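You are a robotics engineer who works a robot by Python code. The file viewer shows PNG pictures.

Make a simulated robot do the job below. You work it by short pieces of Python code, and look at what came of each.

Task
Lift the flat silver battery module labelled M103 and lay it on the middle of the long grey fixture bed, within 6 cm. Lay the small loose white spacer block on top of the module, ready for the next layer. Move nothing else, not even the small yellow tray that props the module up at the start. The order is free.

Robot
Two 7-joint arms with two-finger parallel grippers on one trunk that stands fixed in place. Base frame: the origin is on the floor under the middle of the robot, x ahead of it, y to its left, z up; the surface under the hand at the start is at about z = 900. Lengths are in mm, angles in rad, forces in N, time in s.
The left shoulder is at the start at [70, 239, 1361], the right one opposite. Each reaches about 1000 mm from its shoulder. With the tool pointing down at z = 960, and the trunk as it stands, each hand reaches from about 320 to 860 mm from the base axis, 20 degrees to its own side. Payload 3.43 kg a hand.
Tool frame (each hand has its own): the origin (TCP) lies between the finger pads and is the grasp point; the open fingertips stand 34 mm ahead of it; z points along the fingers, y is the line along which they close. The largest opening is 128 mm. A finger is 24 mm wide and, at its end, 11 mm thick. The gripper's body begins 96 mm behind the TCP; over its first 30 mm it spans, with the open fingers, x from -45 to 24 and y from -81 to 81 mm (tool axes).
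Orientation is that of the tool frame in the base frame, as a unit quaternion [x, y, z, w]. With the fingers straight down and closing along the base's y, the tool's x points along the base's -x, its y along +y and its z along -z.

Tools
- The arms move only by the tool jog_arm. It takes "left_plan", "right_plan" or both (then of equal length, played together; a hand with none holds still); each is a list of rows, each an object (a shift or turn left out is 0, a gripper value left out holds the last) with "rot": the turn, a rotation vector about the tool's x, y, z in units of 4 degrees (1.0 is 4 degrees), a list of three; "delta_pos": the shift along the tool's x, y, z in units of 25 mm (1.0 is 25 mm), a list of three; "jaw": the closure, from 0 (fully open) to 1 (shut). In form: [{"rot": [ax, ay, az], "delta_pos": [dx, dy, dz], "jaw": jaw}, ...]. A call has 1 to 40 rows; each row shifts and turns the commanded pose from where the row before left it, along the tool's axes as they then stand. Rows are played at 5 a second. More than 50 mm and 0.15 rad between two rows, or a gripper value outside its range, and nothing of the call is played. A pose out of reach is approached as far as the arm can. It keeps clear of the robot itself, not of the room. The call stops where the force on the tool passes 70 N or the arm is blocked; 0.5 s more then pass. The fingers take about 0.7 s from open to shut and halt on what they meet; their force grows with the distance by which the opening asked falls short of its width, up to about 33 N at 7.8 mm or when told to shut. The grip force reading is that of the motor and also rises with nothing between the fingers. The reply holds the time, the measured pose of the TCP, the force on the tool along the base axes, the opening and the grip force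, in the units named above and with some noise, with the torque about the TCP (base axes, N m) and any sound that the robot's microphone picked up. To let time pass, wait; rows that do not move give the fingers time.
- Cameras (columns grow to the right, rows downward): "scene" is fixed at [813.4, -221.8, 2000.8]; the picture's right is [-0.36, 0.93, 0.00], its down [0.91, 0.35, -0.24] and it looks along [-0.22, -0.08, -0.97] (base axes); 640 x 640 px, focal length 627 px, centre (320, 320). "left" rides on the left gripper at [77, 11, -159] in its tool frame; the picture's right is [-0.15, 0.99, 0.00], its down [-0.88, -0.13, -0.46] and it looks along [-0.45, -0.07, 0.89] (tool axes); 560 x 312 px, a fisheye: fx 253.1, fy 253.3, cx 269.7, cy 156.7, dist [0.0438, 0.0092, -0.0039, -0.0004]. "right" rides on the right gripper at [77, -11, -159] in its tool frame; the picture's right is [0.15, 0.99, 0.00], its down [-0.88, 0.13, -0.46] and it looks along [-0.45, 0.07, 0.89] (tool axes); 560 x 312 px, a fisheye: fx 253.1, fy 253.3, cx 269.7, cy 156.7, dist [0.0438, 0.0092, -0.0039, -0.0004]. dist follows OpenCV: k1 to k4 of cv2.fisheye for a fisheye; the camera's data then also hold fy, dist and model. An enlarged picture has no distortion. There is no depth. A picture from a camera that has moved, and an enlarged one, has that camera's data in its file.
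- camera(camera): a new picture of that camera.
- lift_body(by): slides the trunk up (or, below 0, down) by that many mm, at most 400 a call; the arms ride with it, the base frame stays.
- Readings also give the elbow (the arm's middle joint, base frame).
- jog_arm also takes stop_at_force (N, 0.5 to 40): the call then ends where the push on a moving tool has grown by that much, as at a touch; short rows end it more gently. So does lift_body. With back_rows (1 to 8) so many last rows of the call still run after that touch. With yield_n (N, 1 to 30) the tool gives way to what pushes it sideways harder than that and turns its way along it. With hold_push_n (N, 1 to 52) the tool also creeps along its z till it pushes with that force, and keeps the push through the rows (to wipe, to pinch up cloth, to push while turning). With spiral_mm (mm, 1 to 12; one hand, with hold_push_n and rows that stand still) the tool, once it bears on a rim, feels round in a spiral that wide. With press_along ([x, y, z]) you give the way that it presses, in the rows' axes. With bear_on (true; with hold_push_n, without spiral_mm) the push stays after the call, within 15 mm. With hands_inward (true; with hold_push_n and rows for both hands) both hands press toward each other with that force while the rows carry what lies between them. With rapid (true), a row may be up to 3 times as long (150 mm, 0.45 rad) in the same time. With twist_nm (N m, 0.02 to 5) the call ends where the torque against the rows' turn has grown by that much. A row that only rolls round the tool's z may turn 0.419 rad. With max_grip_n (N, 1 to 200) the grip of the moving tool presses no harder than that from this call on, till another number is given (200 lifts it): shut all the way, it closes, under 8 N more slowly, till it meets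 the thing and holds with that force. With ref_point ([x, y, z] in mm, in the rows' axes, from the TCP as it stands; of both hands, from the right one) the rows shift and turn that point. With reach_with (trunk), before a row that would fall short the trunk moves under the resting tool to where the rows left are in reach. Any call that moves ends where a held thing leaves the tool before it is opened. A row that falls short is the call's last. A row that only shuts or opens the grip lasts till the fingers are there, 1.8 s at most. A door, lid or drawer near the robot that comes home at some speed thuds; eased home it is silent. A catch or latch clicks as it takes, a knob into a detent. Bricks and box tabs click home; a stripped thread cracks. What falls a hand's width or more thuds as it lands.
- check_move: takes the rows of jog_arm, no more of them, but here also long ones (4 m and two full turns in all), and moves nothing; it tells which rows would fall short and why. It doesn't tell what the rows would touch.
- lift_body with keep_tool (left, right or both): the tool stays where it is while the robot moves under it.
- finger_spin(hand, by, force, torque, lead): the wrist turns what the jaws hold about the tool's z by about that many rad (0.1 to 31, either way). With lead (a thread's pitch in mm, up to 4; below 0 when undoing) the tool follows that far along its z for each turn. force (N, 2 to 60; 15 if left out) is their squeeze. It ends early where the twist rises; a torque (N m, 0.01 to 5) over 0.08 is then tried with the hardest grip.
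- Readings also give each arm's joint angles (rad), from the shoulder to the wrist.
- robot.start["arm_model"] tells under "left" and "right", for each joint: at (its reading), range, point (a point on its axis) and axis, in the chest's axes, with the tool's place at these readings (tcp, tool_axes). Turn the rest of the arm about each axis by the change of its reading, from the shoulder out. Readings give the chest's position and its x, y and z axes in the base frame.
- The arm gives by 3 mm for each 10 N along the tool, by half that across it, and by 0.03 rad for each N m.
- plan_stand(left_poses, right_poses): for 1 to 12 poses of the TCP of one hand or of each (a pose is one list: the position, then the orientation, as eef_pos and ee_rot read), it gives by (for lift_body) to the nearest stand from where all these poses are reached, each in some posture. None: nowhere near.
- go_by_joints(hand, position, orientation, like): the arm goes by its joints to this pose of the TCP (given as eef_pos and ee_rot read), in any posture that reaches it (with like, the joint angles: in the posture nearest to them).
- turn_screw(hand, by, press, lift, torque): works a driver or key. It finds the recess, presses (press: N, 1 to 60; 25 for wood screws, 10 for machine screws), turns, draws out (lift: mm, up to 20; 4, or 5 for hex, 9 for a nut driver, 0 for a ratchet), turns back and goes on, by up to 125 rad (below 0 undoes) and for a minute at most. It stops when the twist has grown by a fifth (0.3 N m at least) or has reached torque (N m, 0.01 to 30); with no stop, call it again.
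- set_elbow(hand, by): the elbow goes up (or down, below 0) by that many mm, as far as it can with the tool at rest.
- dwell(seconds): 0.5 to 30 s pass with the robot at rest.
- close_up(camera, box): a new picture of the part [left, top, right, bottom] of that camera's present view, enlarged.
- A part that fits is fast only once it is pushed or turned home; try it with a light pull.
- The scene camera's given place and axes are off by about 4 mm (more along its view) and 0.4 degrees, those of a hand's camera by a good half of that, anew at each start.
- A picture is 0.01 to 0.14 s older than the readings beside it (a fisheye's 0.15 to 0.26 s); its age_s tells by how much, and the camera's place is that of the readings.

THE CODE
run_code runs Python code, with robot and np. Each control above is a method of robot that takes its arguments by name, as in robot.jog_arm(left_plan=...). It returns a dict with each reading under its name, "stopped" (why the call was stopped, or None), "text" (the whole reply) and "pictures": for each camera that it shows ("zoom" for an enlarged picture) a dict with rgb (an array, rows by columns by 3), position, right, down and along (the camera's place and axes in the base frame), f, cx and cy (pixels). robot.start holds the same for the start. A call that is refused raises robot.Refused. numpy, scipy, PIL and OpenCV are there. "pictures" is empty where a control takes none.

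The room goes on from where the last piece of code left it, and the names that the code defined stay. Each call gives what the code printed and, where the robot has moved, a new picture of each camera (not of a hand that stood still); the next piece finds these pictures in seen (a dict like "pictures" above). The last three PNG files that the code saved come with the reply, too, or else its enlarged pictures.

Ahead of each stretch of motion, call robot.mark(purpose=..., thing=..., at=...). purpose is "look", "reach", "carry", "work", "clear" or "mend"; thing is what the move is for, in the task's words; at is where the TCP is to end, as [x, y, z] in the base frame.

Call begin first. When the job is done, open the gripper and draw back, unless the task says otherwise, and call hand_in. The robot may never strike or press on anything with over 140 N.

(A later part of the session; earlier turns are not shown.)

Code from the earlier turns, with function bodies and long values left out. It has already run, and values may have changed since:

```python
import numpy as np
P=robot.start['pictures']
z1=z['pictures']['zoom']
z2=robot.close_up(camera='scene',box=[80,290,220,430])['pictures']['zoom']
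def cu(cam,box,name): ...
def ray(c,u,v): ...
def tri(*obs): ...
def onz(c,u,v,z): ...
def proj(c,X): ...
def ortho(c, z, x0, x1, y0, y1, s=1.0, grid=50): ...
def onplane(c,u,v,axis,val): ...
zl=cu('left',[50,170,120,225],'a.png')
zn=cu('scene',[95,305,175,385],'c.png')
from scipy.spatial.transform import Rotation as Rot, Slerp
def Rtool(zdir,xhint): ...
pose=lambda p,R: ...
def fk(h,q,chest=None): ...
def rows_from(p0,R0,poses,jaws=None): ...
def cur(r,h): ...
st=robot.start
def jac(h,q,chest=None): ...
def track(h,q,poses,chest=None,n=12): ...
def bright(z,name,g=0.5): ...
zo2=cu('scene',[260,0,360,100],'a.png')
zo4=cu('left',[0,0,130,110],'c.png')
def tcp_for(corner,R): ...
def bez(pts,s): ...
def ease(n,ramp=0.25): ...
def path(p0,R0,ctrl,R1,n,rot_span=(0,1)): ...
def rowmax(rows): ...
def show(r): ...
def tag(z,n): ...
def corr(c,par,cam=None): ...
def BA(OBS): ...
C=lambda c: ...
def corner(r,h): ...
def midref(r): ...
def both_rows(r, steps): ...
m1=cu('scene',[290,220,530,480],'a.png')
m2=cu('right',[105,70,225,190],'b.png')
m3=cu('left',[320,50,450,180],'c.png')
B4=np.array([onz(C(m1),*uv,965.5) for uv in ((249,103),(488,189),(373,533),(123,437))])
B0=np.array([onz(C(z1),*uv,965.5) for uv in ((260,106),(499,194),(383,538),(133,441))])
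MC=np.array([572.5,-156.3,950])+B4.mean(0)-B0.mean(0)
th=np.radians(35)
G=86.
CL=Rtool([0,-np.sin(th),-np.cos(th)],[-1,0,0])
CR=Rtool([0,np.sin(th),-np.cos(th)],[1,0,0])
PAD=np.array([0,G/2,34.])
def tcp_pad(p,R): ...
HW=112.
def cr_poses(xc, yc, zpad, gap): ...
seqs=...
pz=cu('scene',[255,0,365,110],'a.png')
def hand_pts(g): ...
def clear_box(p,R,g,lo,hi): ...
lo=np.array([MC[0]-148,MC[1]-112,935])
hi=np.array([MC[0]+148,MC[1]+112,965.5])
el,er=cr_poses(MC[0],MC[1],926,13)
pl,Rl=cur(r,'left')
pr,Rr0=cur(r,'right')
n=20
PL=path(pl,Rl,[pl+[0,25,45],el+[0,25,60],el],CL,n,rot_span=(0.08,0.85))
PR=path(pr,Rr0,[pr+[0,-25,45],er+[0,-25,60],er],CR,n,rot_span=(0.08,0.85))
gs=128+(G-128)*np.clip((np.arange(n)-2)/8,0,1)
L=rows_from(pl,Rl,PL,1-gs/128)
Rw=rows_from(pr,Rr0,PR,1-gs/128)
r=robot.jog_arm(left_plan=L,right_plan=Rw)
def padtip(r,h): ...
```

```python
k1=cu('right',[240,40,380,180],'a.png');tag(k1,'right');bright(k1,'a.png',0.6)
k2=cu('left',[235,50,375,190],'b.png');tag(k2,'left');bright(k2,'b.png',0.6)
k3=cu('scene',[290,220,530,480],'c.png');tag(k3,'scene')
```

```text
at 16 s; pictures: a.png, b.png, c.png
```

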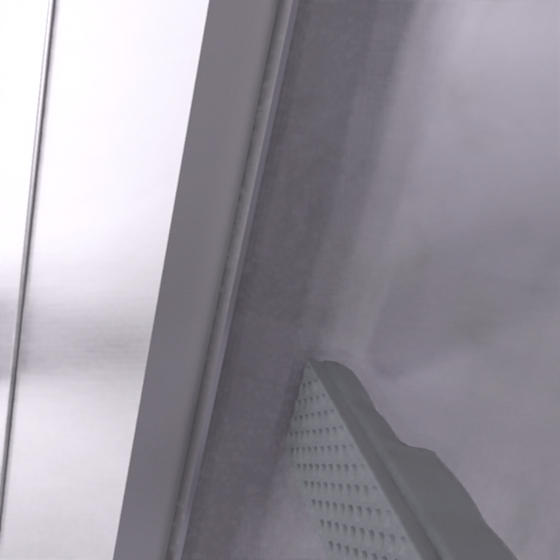

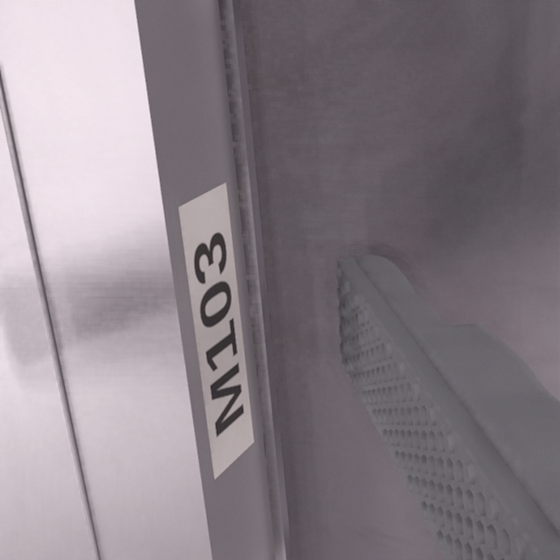

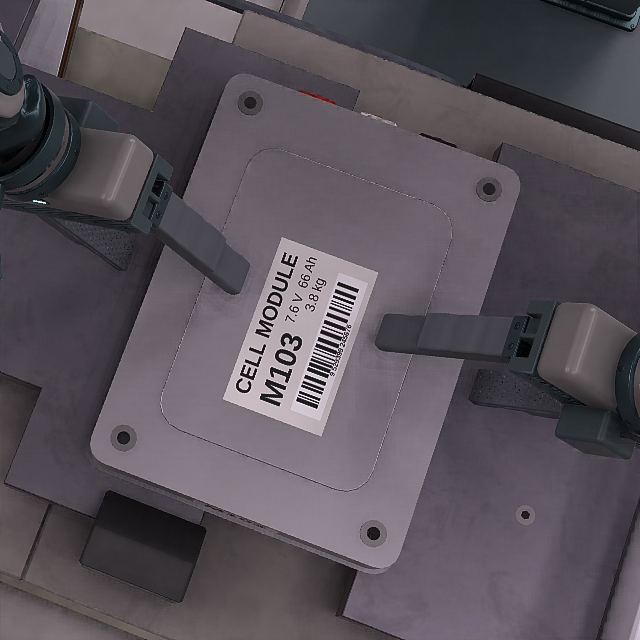

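```python
for zt in (964,966):
    t=onz(C(k1),161,280,zt);print('R top edge',t,'bottom',onplane(C(k1),237,280,1,t[1]-3),onplane(C(k1),237,280,1,t[1]-2),'flange in',onplane(C(k1),222,280,1,t[1]))
    t=onz(C(k2),172,280,zt);print('L top edge',t,'bottom',onplane(C(k2),261,280,1,t[1]+3),onplane(C(k2),261,280,1,t[1]+2),'flange in',onplane(C(k2),245,280,1,t[1]))
for h,c in (('right',k1),('left',k2)):
    p,R=cur(r,h);print(h,[proj(C(c),p+R.apply([x,43,34])) for x in(12,-12)],C(c)['position'])
print('seen under R',onz(C(k1),238,280,903),'L',onz(C(k2),262,280,903))
for z in (965.5,): print([onz(C(k3),*uv,z) for uv in ((150,290),(468,360))])
```

```text
R top edge [ 601.6 -271.7  964. ] bottom [ 598.4 -274.7  935.7] [ 597.8 -273.7  933.5] flange in [ 597.8 -271.7  936.9]
L top edge [551.2 -54.  964. ] bottom [561.1 -51.  935.2] [561.8 -52.  933.4] flange in [560.7 -54.  936.8]
R top edge [ 602.2 -272.8  966. ] bottom [ 599.1 -275.8  938. ] [ 598.5 -274.8  935.9] flange in [ 598.4 -272.8  939.2]
L top edge [550.4 -52.6 966. ] bottom [560.2 -49.6 937.7] [560.8 -50.6 935.9] flange in [559.8 -52.6 939.2]
right [array([312.62, 353.21]), array([288.25, 446.21])] [ 647.96 -359.02 1118.13]
left [array([333.11, 262.28]), array([338.58, 364.46])] [ 496.     44.62 1103.49]
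seen under R [ 589.6 -259.9  903. ] L [573.6 -69.  903. ]
[array([ 597.7, -269.9,  965.5]), array([565.5, -52.7, 965.5])]
at 16 s; pictures: none, as the robot has not moved
```

```python
robot.mark(purpose='mend',thing='battery module M103',at=[572.3,-253,978])
r=robot.set_elbow(hand='right',by=90)
print(r['stopped'],r['right_elbow'],r['right_joint angles'],padtip(r,'right'),r['right_contact_force'])
tl=tcp_pad([572.3,-56.0,925.5],CL);tr=tcp_pad([572.3,-269.5,925.5],CR)
pl,Rl=cur(r,'left');pr,Rr0=cur(r,'right')
J=1-G/128
L=rows_from(pl,Rl,path(pl,Rl,[tl],CL,5),J);Rw=rows_from(pr,Rr0,path(pr,Rr0,[tr],CR,5),J)
r=robot.jog_arm(left_plan=L,right_plan=Rw,stop_at_force=8)
print(r['text'])
print(padtip(r,'left'),padtip(r,'right'))
```

```text
None [309.6, -592.5, 1297.6] [1.337, 1.035, -1.749, 1.709, -1.159, 0.874, 0.407] [ 571.2  -291.72  923.14] [0.0, -0.5, 0.4]
t: 19.4
left_eef_pos: [572.0, -70.7, 977.8]
left_ee_rot: [0.0, 0.955, -0.298, 0.0]
left_contact_force: [-0.3, 3.7, -0.8]
left_moment: [0.18, 0.03, 0.07]
left_finger_gap: 86.4
left_grip_force: 1.5
left_joint angles: [1.323, 0.4, -1.723, 1.7, -1.656, 0.77, -1.888]
left_elbow: [464.7, 375.0, 1253.5]
right_eef_pos: [571.8, -256.5, 978.5]
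right_ee_rot: [0.954, 0.001, 0.001, -0.299]
right_contact_force: [-0.5, -4.1, -1.6]
right_moment: [-0.18, -0.03, 0.05]
right_finger_gap: 86.4
right_grip_force: 1.5
right_joint angles: [1.346, 1.007, -1.754, 1.731, -1.192, 0.857, 0.469]
right_elbow: [318.6, -582.4, 1293.2]
left joints allow a turn about the tool's z of: [1.047, -4.887]
right joints allow a turn about the tool's z of: [2.967, -3.491]
trunk travel left (down, up): [-841.0, 99.0]
chest position: [4.8, -0.7, 1357.7]
chest axes: [[1.0, 0.0, -0.0044], [0.0, 1.0, 0.0012], [0.0044, -0.0012, 1.0]]
stops so far: 1, the hardest at 84 N
[572.   -54.5  925.27] [ 571.95 -272.57  925.93]
at 19 s; pictures: scene, right, left
```

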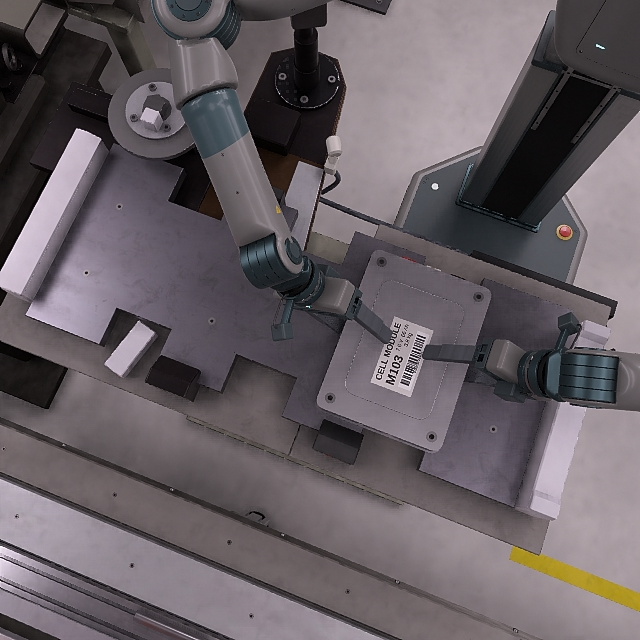

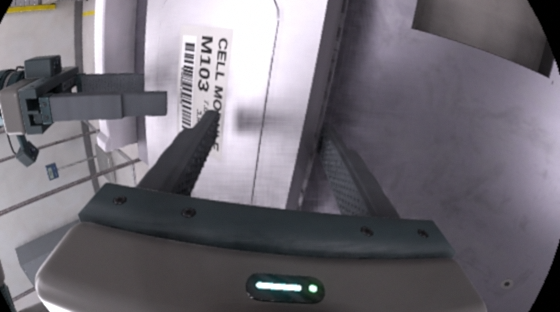

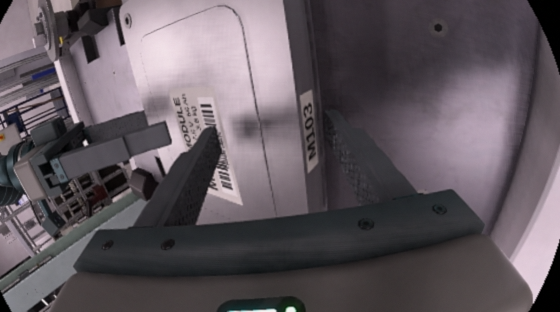

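```python
k1=cu('right',[295,100,365,170],'a.png');tag(k1,'right');bright(k1,'a.png',0.55)
k2=cu('left',[295,90,365,160],'b.png');tag(k2,'left');bright(k2,'b.png',0.55)
for h,c in (('right',k1),('left',k2)):
    p,R=cur(r,h);print(h,[proj(C(c),p+R.apply([x,43.2,z])) for x,z in((12,34),(12,28),(12,22),(-12,34))])
```

```text
right [array([212.66, 226.1 ]), array([223.36, 245.59]), array([234.64, 266.13]), array([162.98, 418.23])]
left [array([228.52, 175.53]), array([240.15, 192.44]), array([252.45, 210.33]), array([238.48, 385.47])]
at 19 s; pictures: a.png, b.png
```

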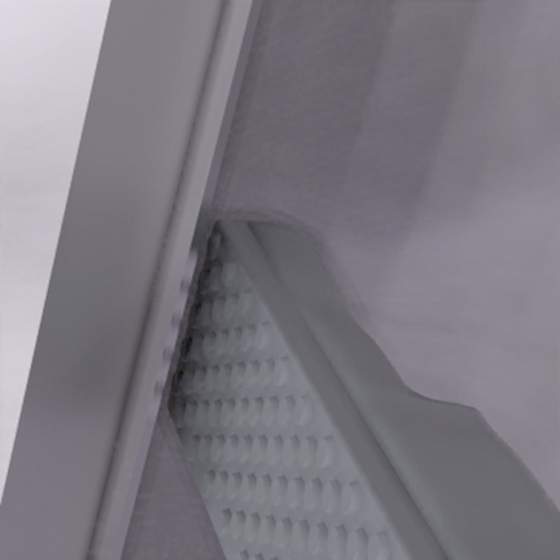

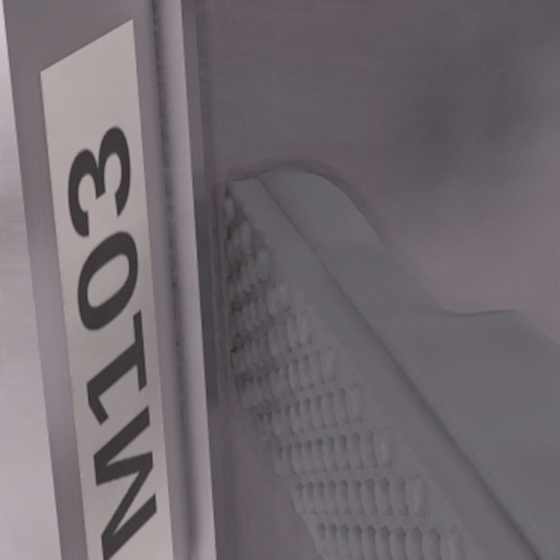

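```python
G=95.;J=1-G/128
rows=[{'rot':[0,0,0],'delta_pos':[0,-4.5*f/25,8*f/25],'jaw':J} for f in (0.25,0.45,0.3)]
robot.mark(purpose='mend',thing='battery module M103',at=[572,-248,974])
r=robot.jog_arm(left_plan=rows,right_plan=rows,stop_at_force=12)
print(r['text'])
print(padtip(r,'left'),padtip(r,'right'))
k1=cu('right',[295,100,375,180],'a.png');tag(k1,'right');bright(k1,'a.png',0.55)
k2=cu('left',[295,90,375,170],'b.png');tag(k2,'left');bright(k2,'b.png',0.55)
```

```text
t: 20.5
left_eef_pos: [572.1, -80.4, 974.8]
left_ee_rot: [-0.001, 0.955, -0.298, 0.0]
left_contact_force: [0.0, 3.1, -0.2]
left_moment: [0.11, -0.01, 0.04]
left_finger_gap: 95.9
left_grip_force: 1.4
left_joint angles: [1.316, 0.382, -1.724, 1.684, -1.665, 0.768, -1.878]
left_elbow: [467.2, 369.3, 1250.1]
right_eef_pos: [571.3, -247.5, 974.8]
right_ee_rot: [0.954, 0.0, -0.002, -0.299]
right_contact_force: [-0.8, -6.3, -1.1]
right_moment: [-0.25, -0.03, 0.07]
right_finger_gap: 95.3
right_grip_force: 2.8
right_joint angles: [1.34, 0.99, -1.758, 1.731, -1.201, 0.848, 0.487]
right_elbow: [322.3, -579.0, 1293.2]
left joints allow a turn about the tool's z of: [1.047, -4.887]
right joints allow a turn about the tool's z of: [2.967, -3.491]
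trunk travel left (down, up): [-841.0, 99.0]
chest position: [5.8, -2.3, 1357.9]
chest axes: [[1.0, -0.0002, -0.0045], [0.0002, 1.0, 0.0016], [0.0045, -0.0016, 1.0]]
stops so far: 1, the hardest at 84 N
[572.03 -60.3  919.56] [ 571.11 -267.22  919.69]
at 20 s; pictures: scene, right, left, a.png, b.png
```

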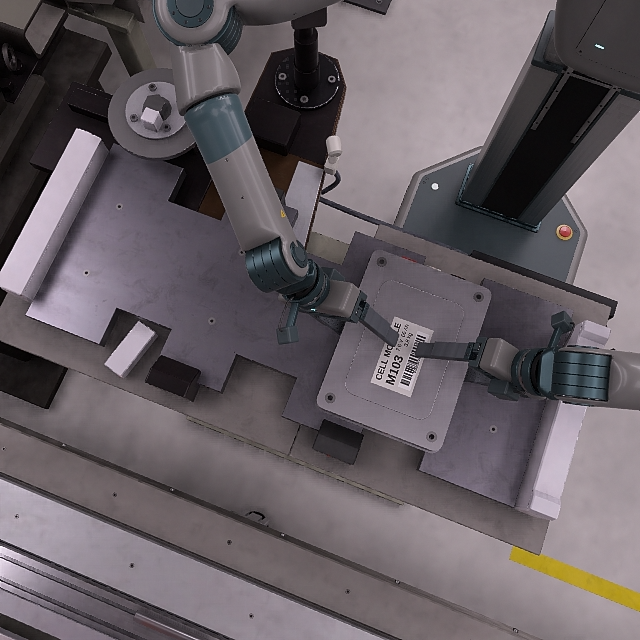

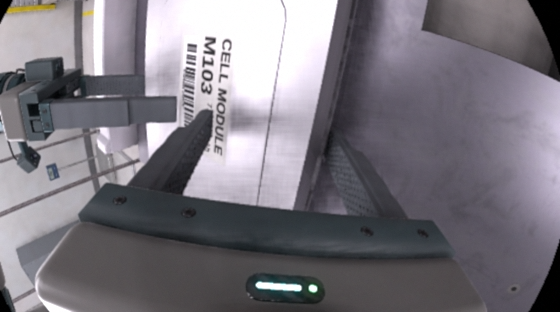

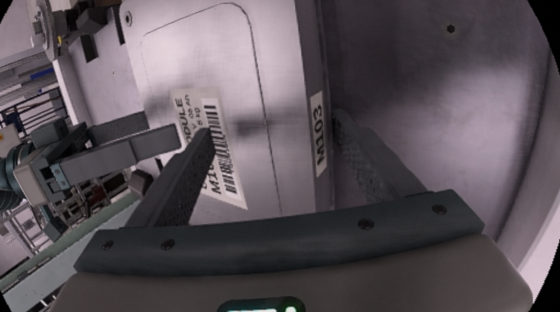

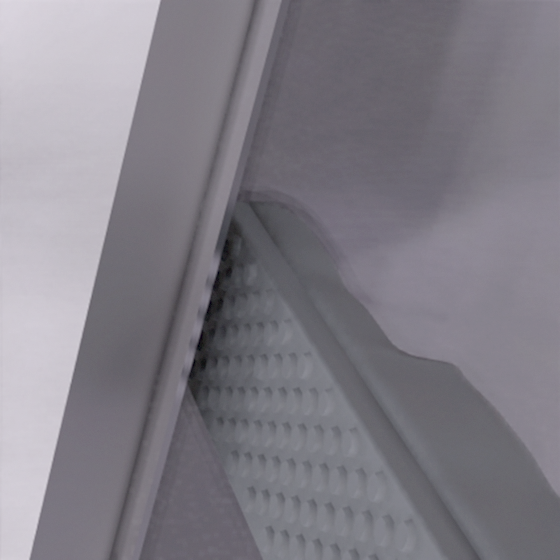

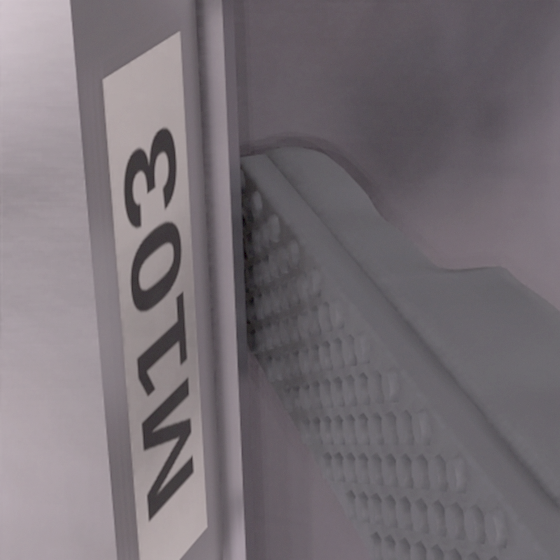

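```python
def rows2(stepsL,stepsR=None):
    if stepsR is None: stepsR=stepsL
    f=lambda R,ss:[{'rot':[0,0,0],'delta_pos':[float(x) for x in R.inv().apply(np.array(s,float))/25],'jaw':J} for s in ss]
    return f(CL,stepsL),f(CR,stepsR)
inw=[2,2,2,0,0,0,0,0];up=[0,0,1,2,3,3,2,1]
L,Rw=rows2([[0,-a,b] for a,b in zip(inw,up)],[[0,a,b] for a,b in zip(inw,up)])
robot.mark(purpose='carry',thing='battery module M103',at=[570,-460,960])
r=robot.jog_arm(left_plan=L,right_plan=Rw)
print(r['text'])
print(padtip(r,'left'),padtip(r,'right'))
```

```text
t: 22.7
left_eef_pos: [573.5, -79.1, 976.1]
left_ee_rot: [-0.002, 0.956, -0.294, -0.002]
left_contact_force: [-1.0, 16.0, -18.0]
left_moment: [0.06, -0.16, -0.19]
left_finger_gap: 98.2
left_grip_force: 11.6
left_joint angles: [1.318, 0.38, -1.728, 1.693, -1.679, 0.775, -1.859]
left_elbow: [468.3, 369.9, 1254.7]
right_eef_pos: [573.3, -244.7, 978.5]
right_ee_rot: [0.955, 0.0, -0.001, -0.297]
right_contact_force: [1.2, -15.1, -19.1]
right_moment: [-0.12, 0.06, 0.01]
right_finger_gap: 98.1
right_grip_force: 11.1
right_joint angles: [1.356, 0.991, -1.773, 1.752, -1.216, 0.836, 0.511]
right_elbow: [325.2, -582.6, 1300.6]
left joints allow a turn about the tool's z of: [1.047, -4.887]
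right joints allow a turn about the tool's z of: [2.967, -3.491]
trunk travel left (down, up): [-841.0, 99.0]
chest position: [9.7, -1.5, 1360.8]
chest axes: [[1.0, 0.0, -0.0075], [0.0, 1.0, 0.0021], [0.0075, -0.0021, 1.0]]
stops so far: 1, the hardest at 84 N
[573.16 -57.59 920.39] [ 573.21 -265.82  922.68]
at 23 s; pictures: scene, right
```

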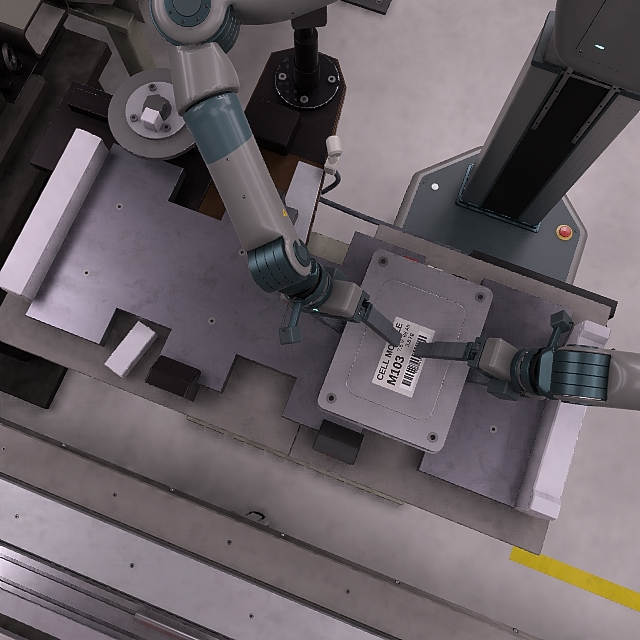

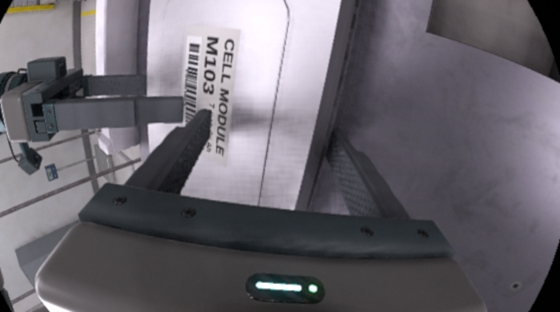

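```python
n=26
pp=path(np.zeros(3),Rot.identity(),[[-2,0,60],[-3,20,46],[-3,-60,42],[-3,-205,42]],Rot.identity(),n)
pts=np.array([np.zeros(3)]+[p for p,_ in pp]);steps=np.diff(pts,axis=0)
print(pts.round(0)[:12])
inw=np.zeros(n+1);inw[:3]=[1.5,1.5,1.0]
steps=np.vstack([[0,0,0],steps])
L,Rw=rows2([s+[0,-a,0] for s,a in zip(steps,inw)],[s+[0,a,0] for s,a in zip(steps,inw)])
print(rowmax(L),robot.check_move(left_plan=L,right_plan=Rw)['text'])
robot.mark(purpose='carry',thing='battery module M103',at=[570,-450,1020])
r=robot.jog_arm(left_plan=L,right_plan=Rw)
print(r['text'])
print(padtip(r,'left'),padtip(r,'right'))
```

```text
[[  0.   0.   0.]
 [ -0.   0.   1.]
 [ -0.   0.   4.]
 [ -0.   0.   9.]
 [ -1.   0.  15.]
 [ -1.   1.  24.]
 [ -1.   1.  35.]
 [ -2.  -6.  44.]
 [ -3. -19.  45.]
 [ -3. -31.  45.]
 [ -3. -44.  45.]
 [ -3. -57.  45.]]
(np.float64(12.603895278962543), np.float64(0.0)) every row is in reach
t: 28.5
left_eef_pos: [571.0, -287.7, 1015.1]
left_ee_rot: [0.004, 0.959, -0.285, -0.001]
left_contact_force: [-0.9, 21.8, -18.7]
left_moment: [0.4, -0.12, -0.22]
left_finger_gap: 98.9
left_grip_force: 14.0
left_joint angles: [1.377, -0.08, -1.681, 1.33, -1.642, 0.859, -1.759]
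left_elbow: [484.6, 173.6, 1269.0]
right_eef_pos: [567.8, -448.4, 1019.5]
right_ee_rot: [0.957, -0.005, -0.001, -0.291]
right_contact_force: [0.7, -21.4, -18.4]
right_moment: [-0.44, 0.04, 0.0]
right_finger_gap: 99.0
right_grip_force: 14.0
right_joint angles: [1.41, 1.229, -1.712, 1.496, -0.99, 1.168, 0.068]
right_elbow: [237.8, -632.8, 1322.8]
left joints allow a turn about the tool's z of: [1.222, -5.061]
right joints allow a turn about the tool's z of: [3.142, -3.142]
trunk travel left (down, up): [-841.0, 99.0]
chest position: [10.4, -7.0, 1354.6]
chest axes: [[1.0, 0.0, -0.0072], [0.0, 1.0, 0.0047], [0.0072, -0.0047, 1.0]]
stops so far: 1, the hardest at 84 N
[ 571.21 -264.85  959.61] [ 567.33 -470.59  963.7 ]
at 29 s; pictures: scene, right, left
```

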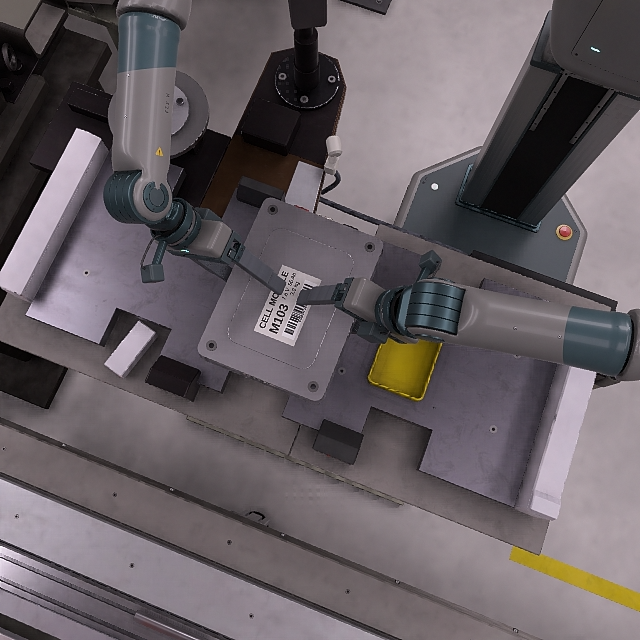

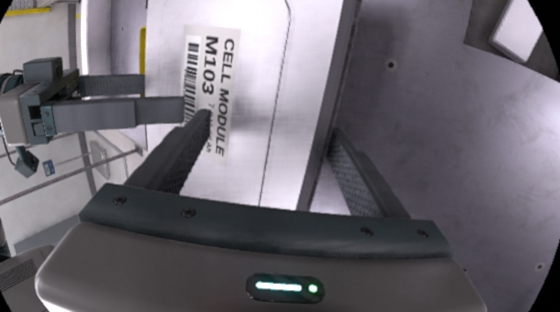

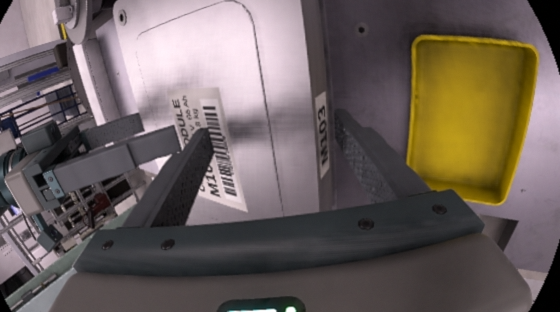

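```python
t1=cu('scene',[140,165,460,485],'a.png');tag(t1,'scene')
t2=cu('left',[330,10,550,230],'b.png');tag(t2,'left')
t3=cu('right',[440,0,560,120],'c.png');tag(t3,'right');bright(t3,'c.png',0.7)
H2=dict(seen)
print({a:b for a,b in t2.items() if a!='rgb'})
```

```text
{'position': array([ 495.6, -190.4, 1144.2]), 'right': array([ 0.15,  0.83, -0.54]), 'down': array([0.88, 0.13, 0.45]), 'along': array([ 0.45, -0.55, -0.71]), 'f': 213.6, 'cx': 101.6, 'cy': 458.0, 'age_s': 0.227, 'cam': 'left'}
at 29 s; pictures: a.png, b.png, c.png
```

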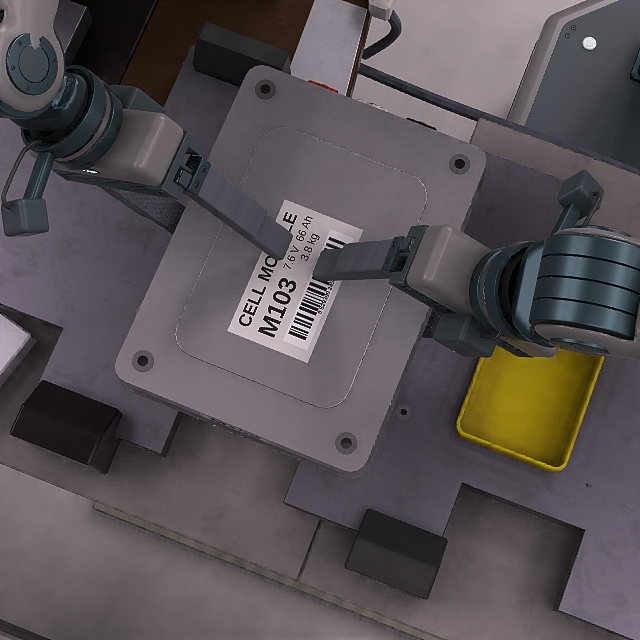

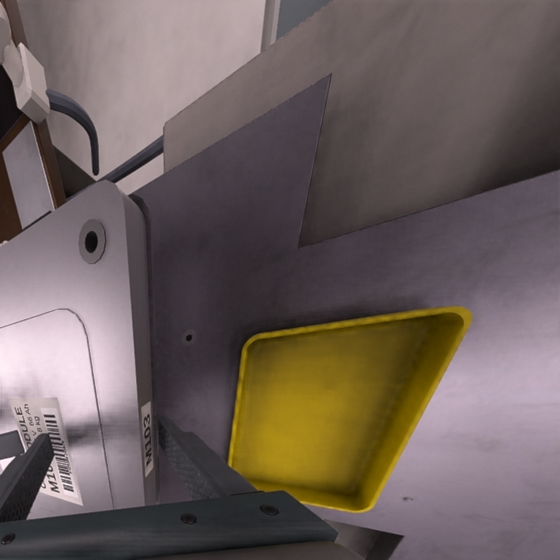

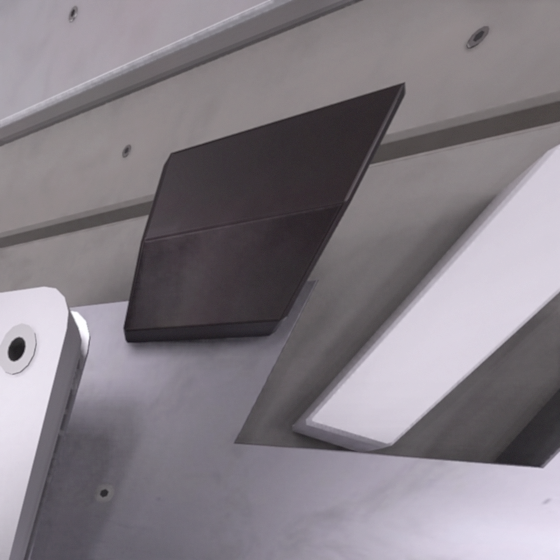

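```python
print('tray corner',tri((C(t1),563,471),(C(t2),366,512)))
for z in (925,930,935):
    print(z,'scene',onz(C(t1),457,425,z),onz(C(t1),478,362,z),onz(C(t1),510,460,z),onz(C(t1),586,410,z),'left',onz(C(t2),241,350,z),onz(C(t2),229,455,z),onz(C(t2),350,320,z),onz(C(t2),420,410,z))
print('bolts',tri((C(t1),458,163),(C(t2),91,241)),tri((C(t1),143,360),(C(t3),15,348)))
Bn=np.array([onz(C(t1),*uv,1007) for uv in ((265,89),(458,163),(345,443),(143,360))]);print(Bn,Bn.mean(0))
print('black stop',tri((C(z2),553,372),(C(t3),124,328)),tri((C(z2),372,297),(C(t3),277,321)),tri((C(z2),505,421),(C(t3),143,241)),tri((C(z2),328,353),(C(t3),349,202)))
print('stop foot',onz(C(t3),126,342,903),onz(C(t3),270,335,903))
print('block',tri((C(zn),478,219),(C(t3),307,423),(C(zl),215,196)),tri((C(zn),352,130),(C(t3),392,444)))
print('block foot',tri((C(zn),507,243),(C(t3),292,428)))
print('notch',tri((C(zn),614,191),(C(t3),236,442)),tri((C(zn),172,20),(C(t3),545,466)))
print('screws',onz(C(t2),189,338,903),onz(C(t1),404,412,903),onz(C(t3),104,493,903))
```

```text
tray corner (array([ 642.8, -106.2,  928.8]), [0.8, 0.8])
925 scene [ 637.4 -202.9  925. ] [ 579.  -204.8  925. ] [ 649.4 -150.3  925. ] [ 585.1 -103.6  925. ] left [ 514.  -206.2  925. ] [ 607.7 -205.3  925. ] [ 504.4 -149.5  925. ] [ 561.4 -105.   925. ]
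930 scene [ 638.3 -202.9  930. ] [ 580.1 -204.9  930. ] [ 650.1 -150.6  930. ] [ 586.2 -104.2  930. ] left [ 513.6 -205.9  930. ] [ 605.1 -205.   930. ] [ 504.2 -150.5  930. ] [ 560. -107.  930.]
935 scene [ 639.1 -203.   935. ] [ 581.2 -205.   935. ] [ 650.9 -151.   935. ] [ 587.2 -104.7  935. ] left [ 513.2 -205.6  935. ] [ 602.6 -204.7  935. ] [ 504.  -151.5  935. ] [ 558.5 -109.   935. ]
bolts (array([ 443.3, -279.3, 1007.9]), [0.7, 0.7]) (array([ 693.2, -457.3, 1010.6]), [0.3, 0.3])
[[ 440.4 -454.8 1007. ]
 [ 443.8 -279.4 1007. ]
 [ 696.3 -282.2 1007. ]
 [ 692.5 -458.  1007. ]] [ 568.25 -368.6  1007.  ]
black stop (array([ 731.4, -479.7,  911.9]), [1.1, 1.1]) (array([ 729.1, -553. ,  917.2]), [0.9, 0.9]) (array([ 756. , -482. ,  938.8]), [0.2, 0.2]) (array([ 756.4, -554.5,  937.5]), [0.4, 0.4])
stop foot [ 728.2 -482.4  903. ] [ 727.9 -553.4  903. ]
block (array([ 693.4, -590.6,  889. ]), [0.5, 1.4, 1.0]) (array([ 684.9, -627.8,  885.9]), [0.4, 0.4])
block foot (array([ 693.6, -590.9,  862.3]), [0.2, 0.2])
notch (array([ 678.4, -562. ,  899.7]), [0.5, 0.5]) (array([ 678.3, -670.3,  901.1]), [0.3, 0.3])
screws [ 499.7 -251.1  903. ] [ 639.8 -249.9  903. ] [ 639.2 -500.7  903. ]
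at 29 s; pictures: none, as the robot has not moved
```

```python
n=13;f=np.diff(np.r_[0,ease(n,0.45)])
L,Rw=rows2([np.array([0,0,-52.])*a for a in f],[np.array([2,0,-56.])*a for a in f])
robot.mark(purpose='carry',thing='battery module M103',at=[570,-448,963])
r=robot.jog_arm(left_plan=L,right_plan=Rw)
print(r['text'])
print(padtip(r,'left'),padtip(r,'right'))
```

```text
t: 31.6
left_eef_pos: [572.7, -286.2, 963.7]
left_ee_rot: [0.0, 0.958, -0.286, 0.0]
left_contact_force: [-0.6, 21.4, -19.0]
left_moment: [0.38, -0.05, -0.07]
left_finger_gap: 98.7
left_grip_force: 14.1
left_joint angles: [1.3, -0.096, -1.714, 1.264, -1.672, 0.81, -1.805]
left_elbow: [479.5, 163.9, 1242.0]
right_eef_pos: [570.5, -449.3, 963.9]
right_ee_rot: [0.957, -0.002, -0.001, -0.291]
right_contact_force: [-1.6, -20.8, -18.9]
right_moment: [-0.38, -0.04, 0.1]
right_finger_gap: 99.0
right_grip_force: 14.5
right_joint angles: [1.306, 1.18, -1.714, 1.421, -0.974, 1.094, -0.021]
right_elbow: [256.3, -621.6, 1297.0]
left joints allow a turn about the tool's z of: [1.047, -4.887]
right joints allow a turn about the tool's z of: [3.316, -2.967]
trunk travel left (down, up): [-835.0, 105.0]
chest position: [10.5, -6.9, 1354.6]
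chest axes: [[1.0, 0.0, -0.0073], [0.0, 1.0, 0.0047], [0.0073, -0.0047, 1.0]]
stops so far: 1, the hardest at 84 N
[ 572.7  -263.57  908.21] [ 570.26 -471.49  908.1 ]
at 32 s; pictures: scene, right, left
```

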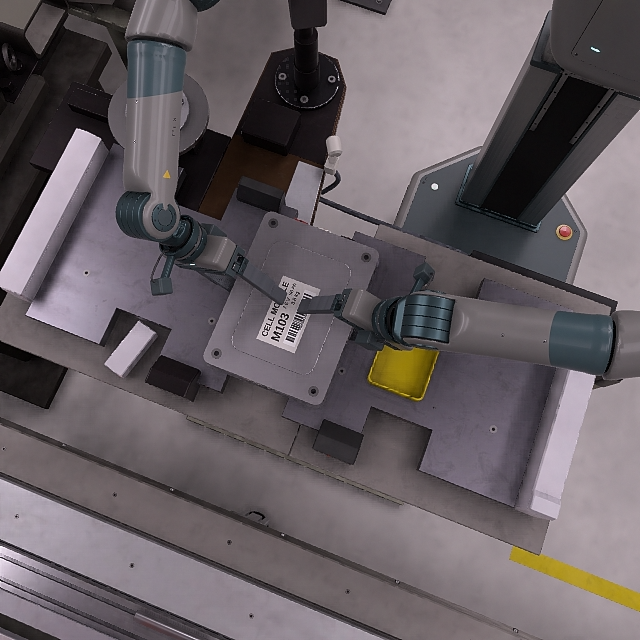

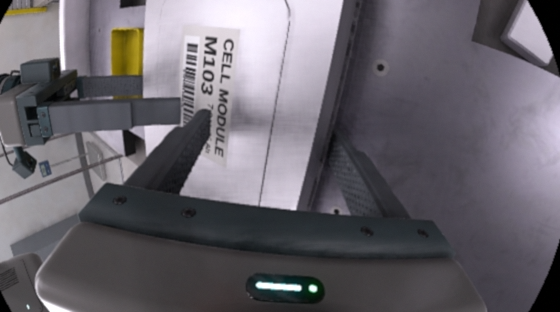

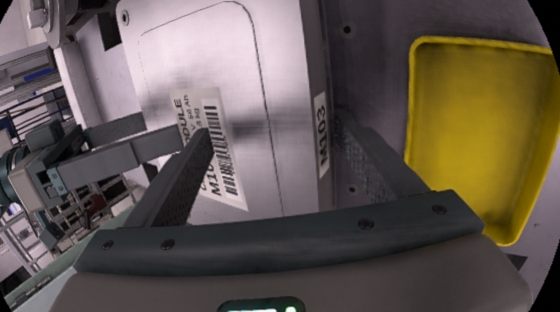

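```python
out=[0.5,1,1.5,2,2,2];dn=[1.5,1.5,1,1,0.5,0.5]
L,Rw=rows2([[0,a,-b] for a,b in zip(out,dn)],[[0,-a,-b] for a,b in zip(out,dn)])
robot.mark(purpose='carry',thing='battery module M103',at=[570,-461,962])
r=robot.jog_arm(left_plan=L,right_plan=Rw)
print(r['text'])
print(padtip(r,'left'),padtip(r,'right'))
```

```text
t: 33.2
left_eef_pos: [570.4, -282.3, 961.8]
left_ee_rot: [-0.001, 0.956, -0.293, -0.002]
left_contact_force: [1.3, 10.4, -12.8]
left_moment: [0.19, 0.14, 0.08]
left_finger_gap: 97.2
left_grip_force: 8.2
left_joint angles: [1.29, -0.082, -1.712, 1.271, -1.676, 0.794, -1.81]
left_elbow: [477.9, 171.2, 1233.7]
right_eef_pos: [568.3, -452.4, 961.4]
right_ee_rot: [0.954, 0.0, -0.001, -0.299]
right_contact_force: [-4.3, -8.1, -11.4]
right_moment: [0.0, -0.04, 0.05]
right_finger_gap: 96.6
right_grip_force: 6.3
right_joint angles: [1.286, 1.173, -1.703, 1.388, -0.944, 1.107, -0.063]
right_elbow: [256.5, -621.9, 1295.5]
left joints allow a turn about the tool's z of: [1.047, -5.061]
right joints allow a turn about the tool's z of: [3.316, -2.967]
trunk travel left (down, up): [-835.0, 105.0]
chest position: [7.8, -5.0, 1356.2]
chest axes: [[1.0, 0.0002, -0.0058], [-0.0002, 1.0, 0.0035], [0.0058, -0.0035, 1.0]]
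stops so far: 1, the hardest at 84 N
[ 570.14 -261.1   906.41] [ 568.21 -472.65  905.91]
at 33 s; pictures: scene, left
```

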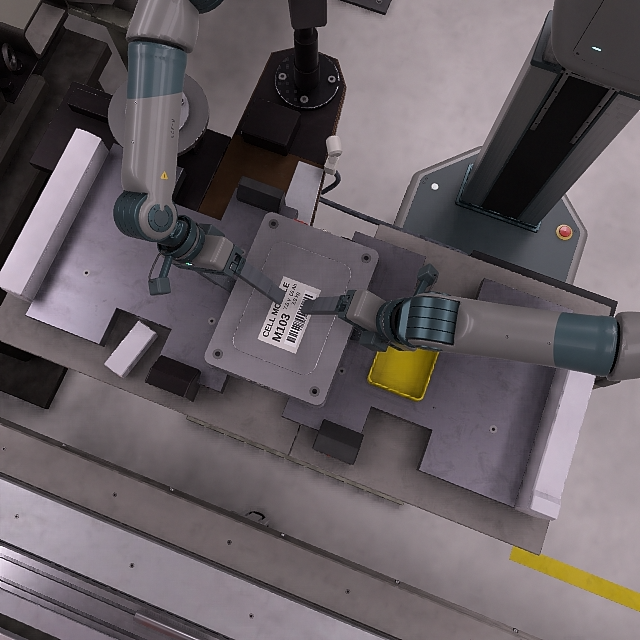

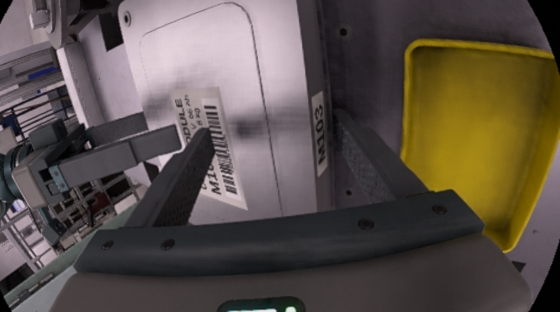

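```python
out=[1.5,1.5,1.2,1,1,0.8,0.8,0.8,0.8,0.8,0.8,1,1,1,1]
L,Rw=rows2([[0,a,0] for a in out],[[0,-a,0] for a in out])
robot.mark(purpose='carry',thing='battery module M103',at=[569,-463,965])
r=robot.jog_arm(left_plan=L,right_plan=Rw)
print(r['text'])
print(padtip(r,'left'),padtip(r,'right'))
```

```text
t: 36.5
left_eef_pos: [568.7, -272.3, 970.3]
left_ee_rot: [0.001, 0.954, -0.299, 0.002]
left_contact_force: [0.1, 0.7, -0.4]
left_moment: [0.01, 0.01, -0.02]
left_finger_gap: 94.6
left_grip_force: 0.0
left_joint angles: [1.299, -0.051, -1.709, 1.319, -1.686, 0.787, -1.796]
left_elbow: [479.2, 185.0, 1234.5]
right_eef_pos: [571.9, -464.7, 967.3]
right_ee_rot: [0.954, 0.001, 0.001, -0.301]
right_contact_force: [0.3, -0.5, 0.0]
right_moment: [0.0, 0.03, 0.0]
right_finger_gap: 94.9
right_grip_force: 0.0
right_joint angles: [1.285, 1.175, -1.691, 1.349, -0.93, 1.136, -0.096]
right_elbow: [257.5, -622.8, 1296.7]
left joints allow a turn about the tool's z of: [1.047, -5.061]
right joints allow a turn about the tool's z of: [3.316, -2.967]
trunk travel left (down, up): [-835.0, 105.0]
chest position: [5.9, -3.6, 1355.7]
chest axes: [[1.0, 0.0, -0.0041], [0.0, 1.0, 0.0026], [0.0041, -0.0026, 1.0]]
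stops so far: 1, the hardest at 84 N
[ 568.96 -252.87  915.39] [ 572.06 -484.05  912.23]
at 37 s; pictures: scene, right, left
```

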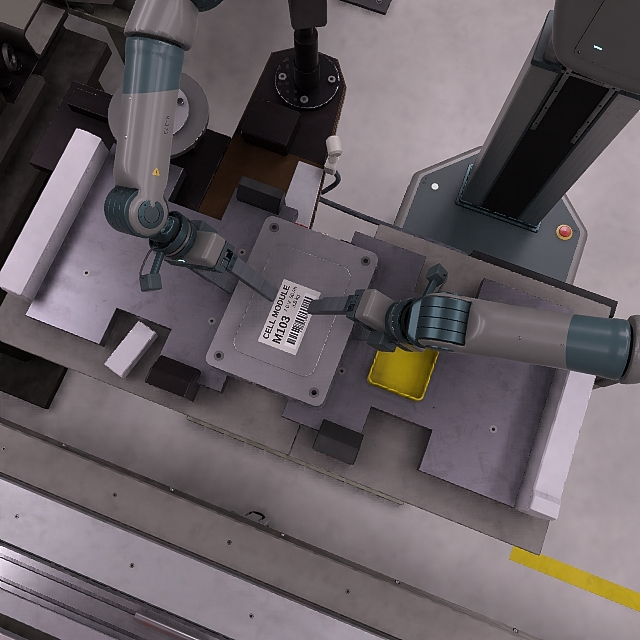

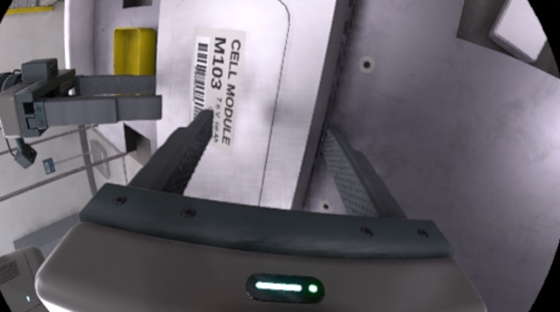

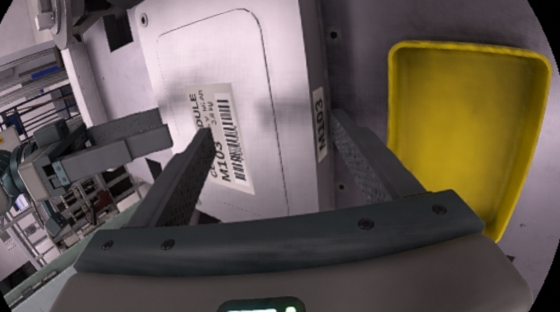

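```python
u1=cu('scene',[140,165,460,485],'a.png');tag(u1,'scene')
u2=cu('right',[450,0,560,90],'b.png');tag(u2,'right');bright(u2,'b.png',0.7)
for z in (886,889):
    Bk=np.array([onz(C(zn),*uv,z) for uv in ((350,124),(486,217),(207,577),(71,472))]);print(Bk,Bk.mean(0))
    d=(Bk[2]+Bk[3]-Bk[0]-Bk[1])/2;w=(Bk[1]+Bk[2]-Bk[0]-Bk[3])/2
    print(np.linalg.norm(d),np.linalg.norm(w),np.degrees(np.arctan2(d[1],d[0])),np.degrees(np.arctan2(w[1],w[0])))
print('black stop top',onz(C(zn),455,499,938),onz(C(zn),400,617,938),onz(C(zn),400,617,950))
print('far corner of stop',tri((C(z2),297,421),(C(t3),404,85)))
print('notch foot', onplane(C(zn),74,336,1,-669.5),onplane(C(zn),208,55,1,-669.5))
```

```text
[[ 683.8 -628.3  886. ]
 [ 692.4 -590.4  886. ]
 [ 789.6 -614.1  886. ]
 [ 779.2 -652.7  886. ]] [ 736.25 -621.38  886.  ]
99.25770750929134 39.41208570984286 -14.022243277731597 76.05190381562642
[[ 684.2 -627.3  889. ]
 [ 692.7 -589.4  889. ]
 [ 789.7 -613.   889. ]
 [ 779.3 -651.5  889. ]] [ 736.48 -620.3   889.  ]
98.97884875062951 39.35152474809579 -13.973065103968777 76.10500932328443
black stop top [ 756.5 -553.7  938. ] [ 783.7 -554.   938. ] [ 784.  -550.2  950. ]
far corner of stop (array([ 783.6, -553.8,  938. ]), [0.2, 0.2])
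notch foot [ 750.4 -669.5  876.1] [ 679.6 -669.5  875.9]
at 37 s; pictures: a.png, b.png
```

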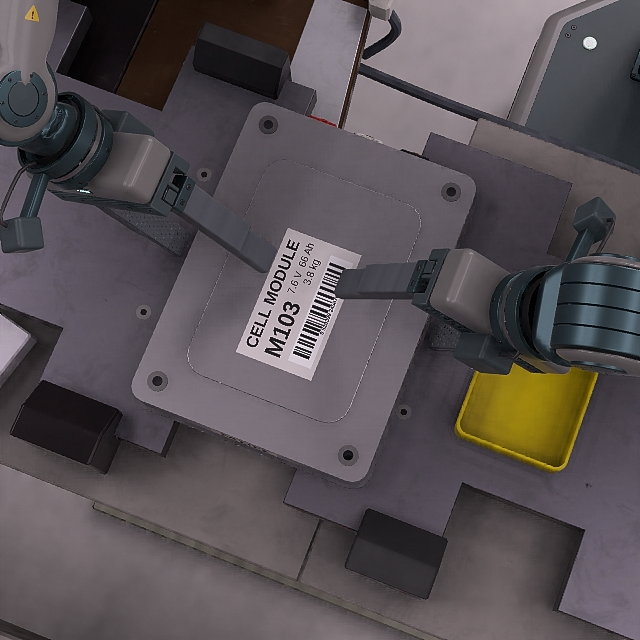

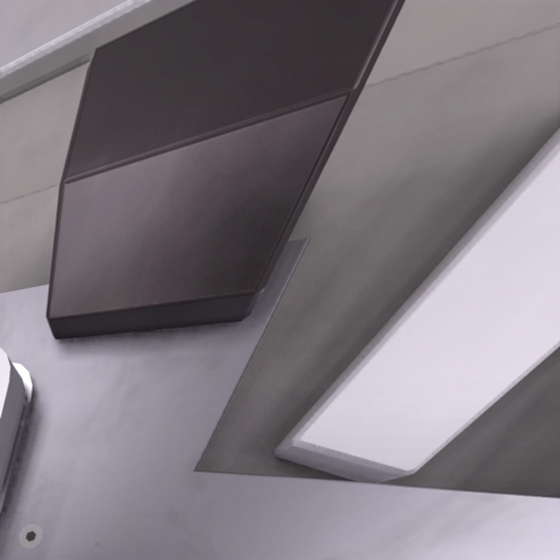

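```python
Bm=np.array([onz(C(u1),*uv,936) for uv in ((268,124),(451,191),(348,455),(157,380))]);print(Bm,Bm.mean(0))
# finger profile from the hand camera
p0,R0=cur(st,'right');c0=P['right']
def to_tool(c):
    d=dict(c);d['position']=R0.inv().apply(c0['position']-p0)
    for k in('right','down','along'): d[k]=R0.inv().apply(c0[k])
    return d
kt=C(to_tool(k1))
print([onplane(kt,*uv,0,12)-[0,95.3/2,0] for uv in((238,203),(300,212),(345,290),(400,350),(455,362),(530,470))])
BC=np.array([736.4,-620.8]);yaw=np.radians(-14);al=np.radians(20)
def Rblk(yaw):
    u=np.array([np.cos(yaw),np.sin(yaw),0]);return Rtool(u*np.sin(al)-np.array([0,0,np.cos(al)]),u)
RB=Rblk(yaw)
def tcp_tip(p,R): return np.array(p,float)-R.apply([0,0,34])
ub=np.array([np.cos(yaw),np.sin(yaw),0])
gtip=np.r_[BC,872.]
hov=tcp_tip(gtip,RB)+[0,0,55]
pl,Rl=cur(r,'left');pr,Rr0=cur(r,'right')
n=16
PR=path(pr,Rr0,[pr+[0,-15,75],hov+[-30,30,70],hov],RB,n,rot_span=(0.12,0.9))
lend=np.array([530,-40,1130.]);RD=Rtool([0,0,-1],[-1,0,0])
PL=path(pl,Rl,[pl+[0,10,110],lend],RD,n,rot_span=(0.2,1))
gR=95+(52-95)*np.clip((np.arange(n)-3)/7,0,1);gL=95+(128-95)*np.clip((np.arange(n)-5)/7,0,1)
boxes={'module':([420,-480,900],[718,-256,937]),'tray':([502,-206,900],[652,-102,931]),'stop':([727,-556,900],[785,-478,939]),'bed':([380,-820,870],[750,105,902])}
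for (a,Ra),(b,Rb),g1,g2 in zip(PL,PR,gL,gR):
    print(a.round(0),b.round(0),[round(clear_box(a,Ra,g1,*map(np.array,boxes[k])),0) for k in('module','tray')],[round(clear_box(b,Rb,g2,*map(np.array,boxes[k])),0) for k in('module','stop','bed')])
L=rows_from(pl,Rl,PL,1-gL/128);Rw=rows_from(pr,Rr0,PR,1-gR/128)
print(rowmax(L),rowmax(Rw))
chk=rows_from(pr,Rr0,PR+[(tcp_tip(gtip,RB),RB),(tcp_tip(gtip,RB)+[0,0,120],RB),(tcp_tip([569,-368,990],Rblk(0)),Rblk(0)),(tcp_tip([569,-368,946],Rblk(0)),Rblk(0))],0.6)
print(robot.check_move(right_plan=chk)['text'],robot.check_move(left_plan=L,right_plan=Rw)['text'])
for q,e,err in track('right',r['right_joint angles'],[(hov,RB),(tcp_tip(gtip,RB),RB),(tcp_tip([569,-368,990],Rblk(0)),Rblk(0))]): print(q,e.round(0),round(err,1))
```

```text
[[ 444.1 -456.   936. ]
 [ 444.3 -280.1  936. ]
 [ 696.5 -280.3  936. ]
 [ 695.6 -456.6  936. ]] [ 570.12 -368.25  936.  ]
[array([12.  ,  3.25, 35.4 ]), array([12.  , 11.55, 35.3 ]), array([12.  , 10.25,  9.5 ]), array([12.  , 11.95, -6.  ]), array([12.  , 17.65, -7.2 ]), array([ 12.  ,  16.85, -30.6 ])]
[ 569. -272.  973.] [ 572. -465.  970.] [np.float64(4.0), np.float64(21.0)] [np.float64(5.0), np.float64(143.0), np.float64(6.0)]
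[ 569. -270.  983.] [ 573. -468.  978.] [np.float64(5.0), np.float64(22.0)] [np.float64(7.0), np.float64(142.0), np.float64(14.0)]
[ 568. -266.  998.] [ 576. -473.  989.] [np.float64(11.0), np.float64(29.0)] [np.float64(12.0), np.float64(139.0), np.float64(26.0)]
[ 567. -256. 1018.] [ 585. -484. 1002.] [np.float64(32.0), np.float64(33.0)] [np.float64(27.0), np.float64(129.0), np.float64(40.0)]
[ 564. -241. 1038.] [ 598. -498. 1011.] [np.float64(59.0), np.float64(47.0)] [np.float64(46.0), np.float64(117.0), np.float64(52.0)]
[ 561. -223. 1055.] [ 613. -513. 1016.] [np.float64(87.0), np.float64(66.0)] [np.float64(62.0), np.float64(104.0), np.float64(60.0)]
[ 558. -203. 1070.] [ 629. -527. 1018.] [np.float64(116.0), np.float64(82.0)] [np.float64(62.0), np.float64(90.0), np.float64(65.0)]
[ 554. -181. 1082.] [ 644. -542. 1017.] [np.float64(133.0), np.float64(96.0)] [np.float64(59.0), np.float64(78.0), np.float64(67.0)]
[ 550. -159. 1093.] [ 660. -557. 1013.] [np.float64(145.0), np.float64(109.0)] [np.float64(58.0), np.float64(68.0), np.float64(66.0)]
[ 547. -136. 1102.] [ 675. -571. 1008.] [np.float64(156.0), np.float64(124.0)] [np.float64(62.0), np.float64(52.0), np.float64(63.0)]
[ 542. -112. 1111.] [ 690. -584. 1000.] [np.float64(168.0), np.float64(141.0)] [np.float64(71.0), np.float64(36.0), np.float64(58.0)]
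[ 538.  -88. 1118.] [ 703. -597.  989.] [np.float64(181.0), np.float64(161.0)] [np.float64(81.0), np.float64(23.0), np.float64(49.0)]
[ 535.  -67. 1123.] [ 714. -607.  978.] [np.float64(193.0), np.float64(163.0)] [np.float64(92.0), np.float64(16.0), np.float64(40.0)]
[ 532.  -52. 1127.] [ 721. -614.  968.] [np.float64(204.0), np.float64(164.0)] [np.float64(96.0), np.float64(22.0), np.float64(30.0)]
[ 531.  -43. 1129.] [ 724. -617.  961.] [np.float64(210.0), np.float64(165.0)] [np.float64(98.0), np.float64(23.0), np.float64(23.0)]
[ 530.  -40. 1130.] [ 725. -618.  959.] [np.float64(213.0), np.float64(165.0)] [np.float64(98.0), np.float64(23.0), np.float64(21.0)]
(np.float64(25.245556184367768), np.float64(0.06327671261066652)) (np.float64(21.51262668739093), np.float64(0.08280101731436292))
every row is in reach every row is in reach
[ 1.41  0.96 -1.86  1.01 -1.54  0.83  0.34] [ 335. -574. 1308.] 0.0
[ 1.3   0.9  -1.84  0.89 -1.49  0.75  0.28] [ 347. -557. 1276.] 0.0
[ 1.59  1.14 -1.95  2.11 -2.08  1.08  1.12] [ 275. -617. 1353.] 0.0
at 37 s; pictures: scene
```

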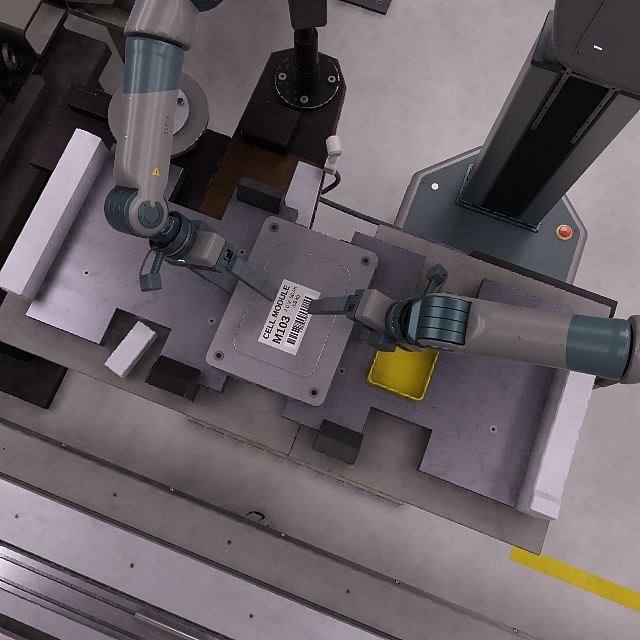

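```python
robot.mark(purpose='reach',thing='white spacer block',at=[float(x) for x in tcp_tip(gtip,RB)])
r=robot.jog_arm(left_plan=L,right_plan=Rw)
print(r['text'])
v1=cu('right',[170,20,370,220],'a.png');tag(v1,'right');bright(v1,'a.png',0.7)
```

```text
t: 40.2
left_eef_pos: [529.5, -39.4, 1129.6]
left_ee_rot: [-0.001, 1.0, 0.0, -0.001]
left_contact_force: [-0.7, 0.0, 1.0]
left_moment: [-0.04, -0.07, 0.0]
left_finger_gap: 127.8
left_grip_force: 0.1
left_joint angles: [1.751, 0.204, -1.761, 1.799, -1.435, 1.382, -1.574]
left_elbow: [489.5, 295.4, 1428.5]
right_eef_pos: [725.2, -617.2, 957.7]
right_ee_rot: [0.977, -0.122, 0.172, 0.02]
right_contact_force: [-0.3, 0.1, -0.3]
right_moment: [-0.01, 0.01, 0.0]
right_finger_gap: 51.4
right_grip_force: 0.1
right_joint angles: [1.412, 0.99, -1.836, 1.056, -1.581, 0.85, 0.374]
right_elbow: [326.6, -579.2, 1308.2]
left joints allow a turn about the tool's z of: [1.396, -5.061]
right joints allow a turn about the tool's z of: [2.618, -3.316]
trunk travel left (down, up): [-835.0, 105.0]
chest position: [6.7, -2.6, 1356.0]
chest axes: [[1.0, 0.0, -0.0044], [0.0, 1.0, 0.0019], [0.0044, -0.0019, 1.0]]
stops so far: 1, the hardest at 84 N
at 40 s; pictures: scene, right, left, a.png
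```

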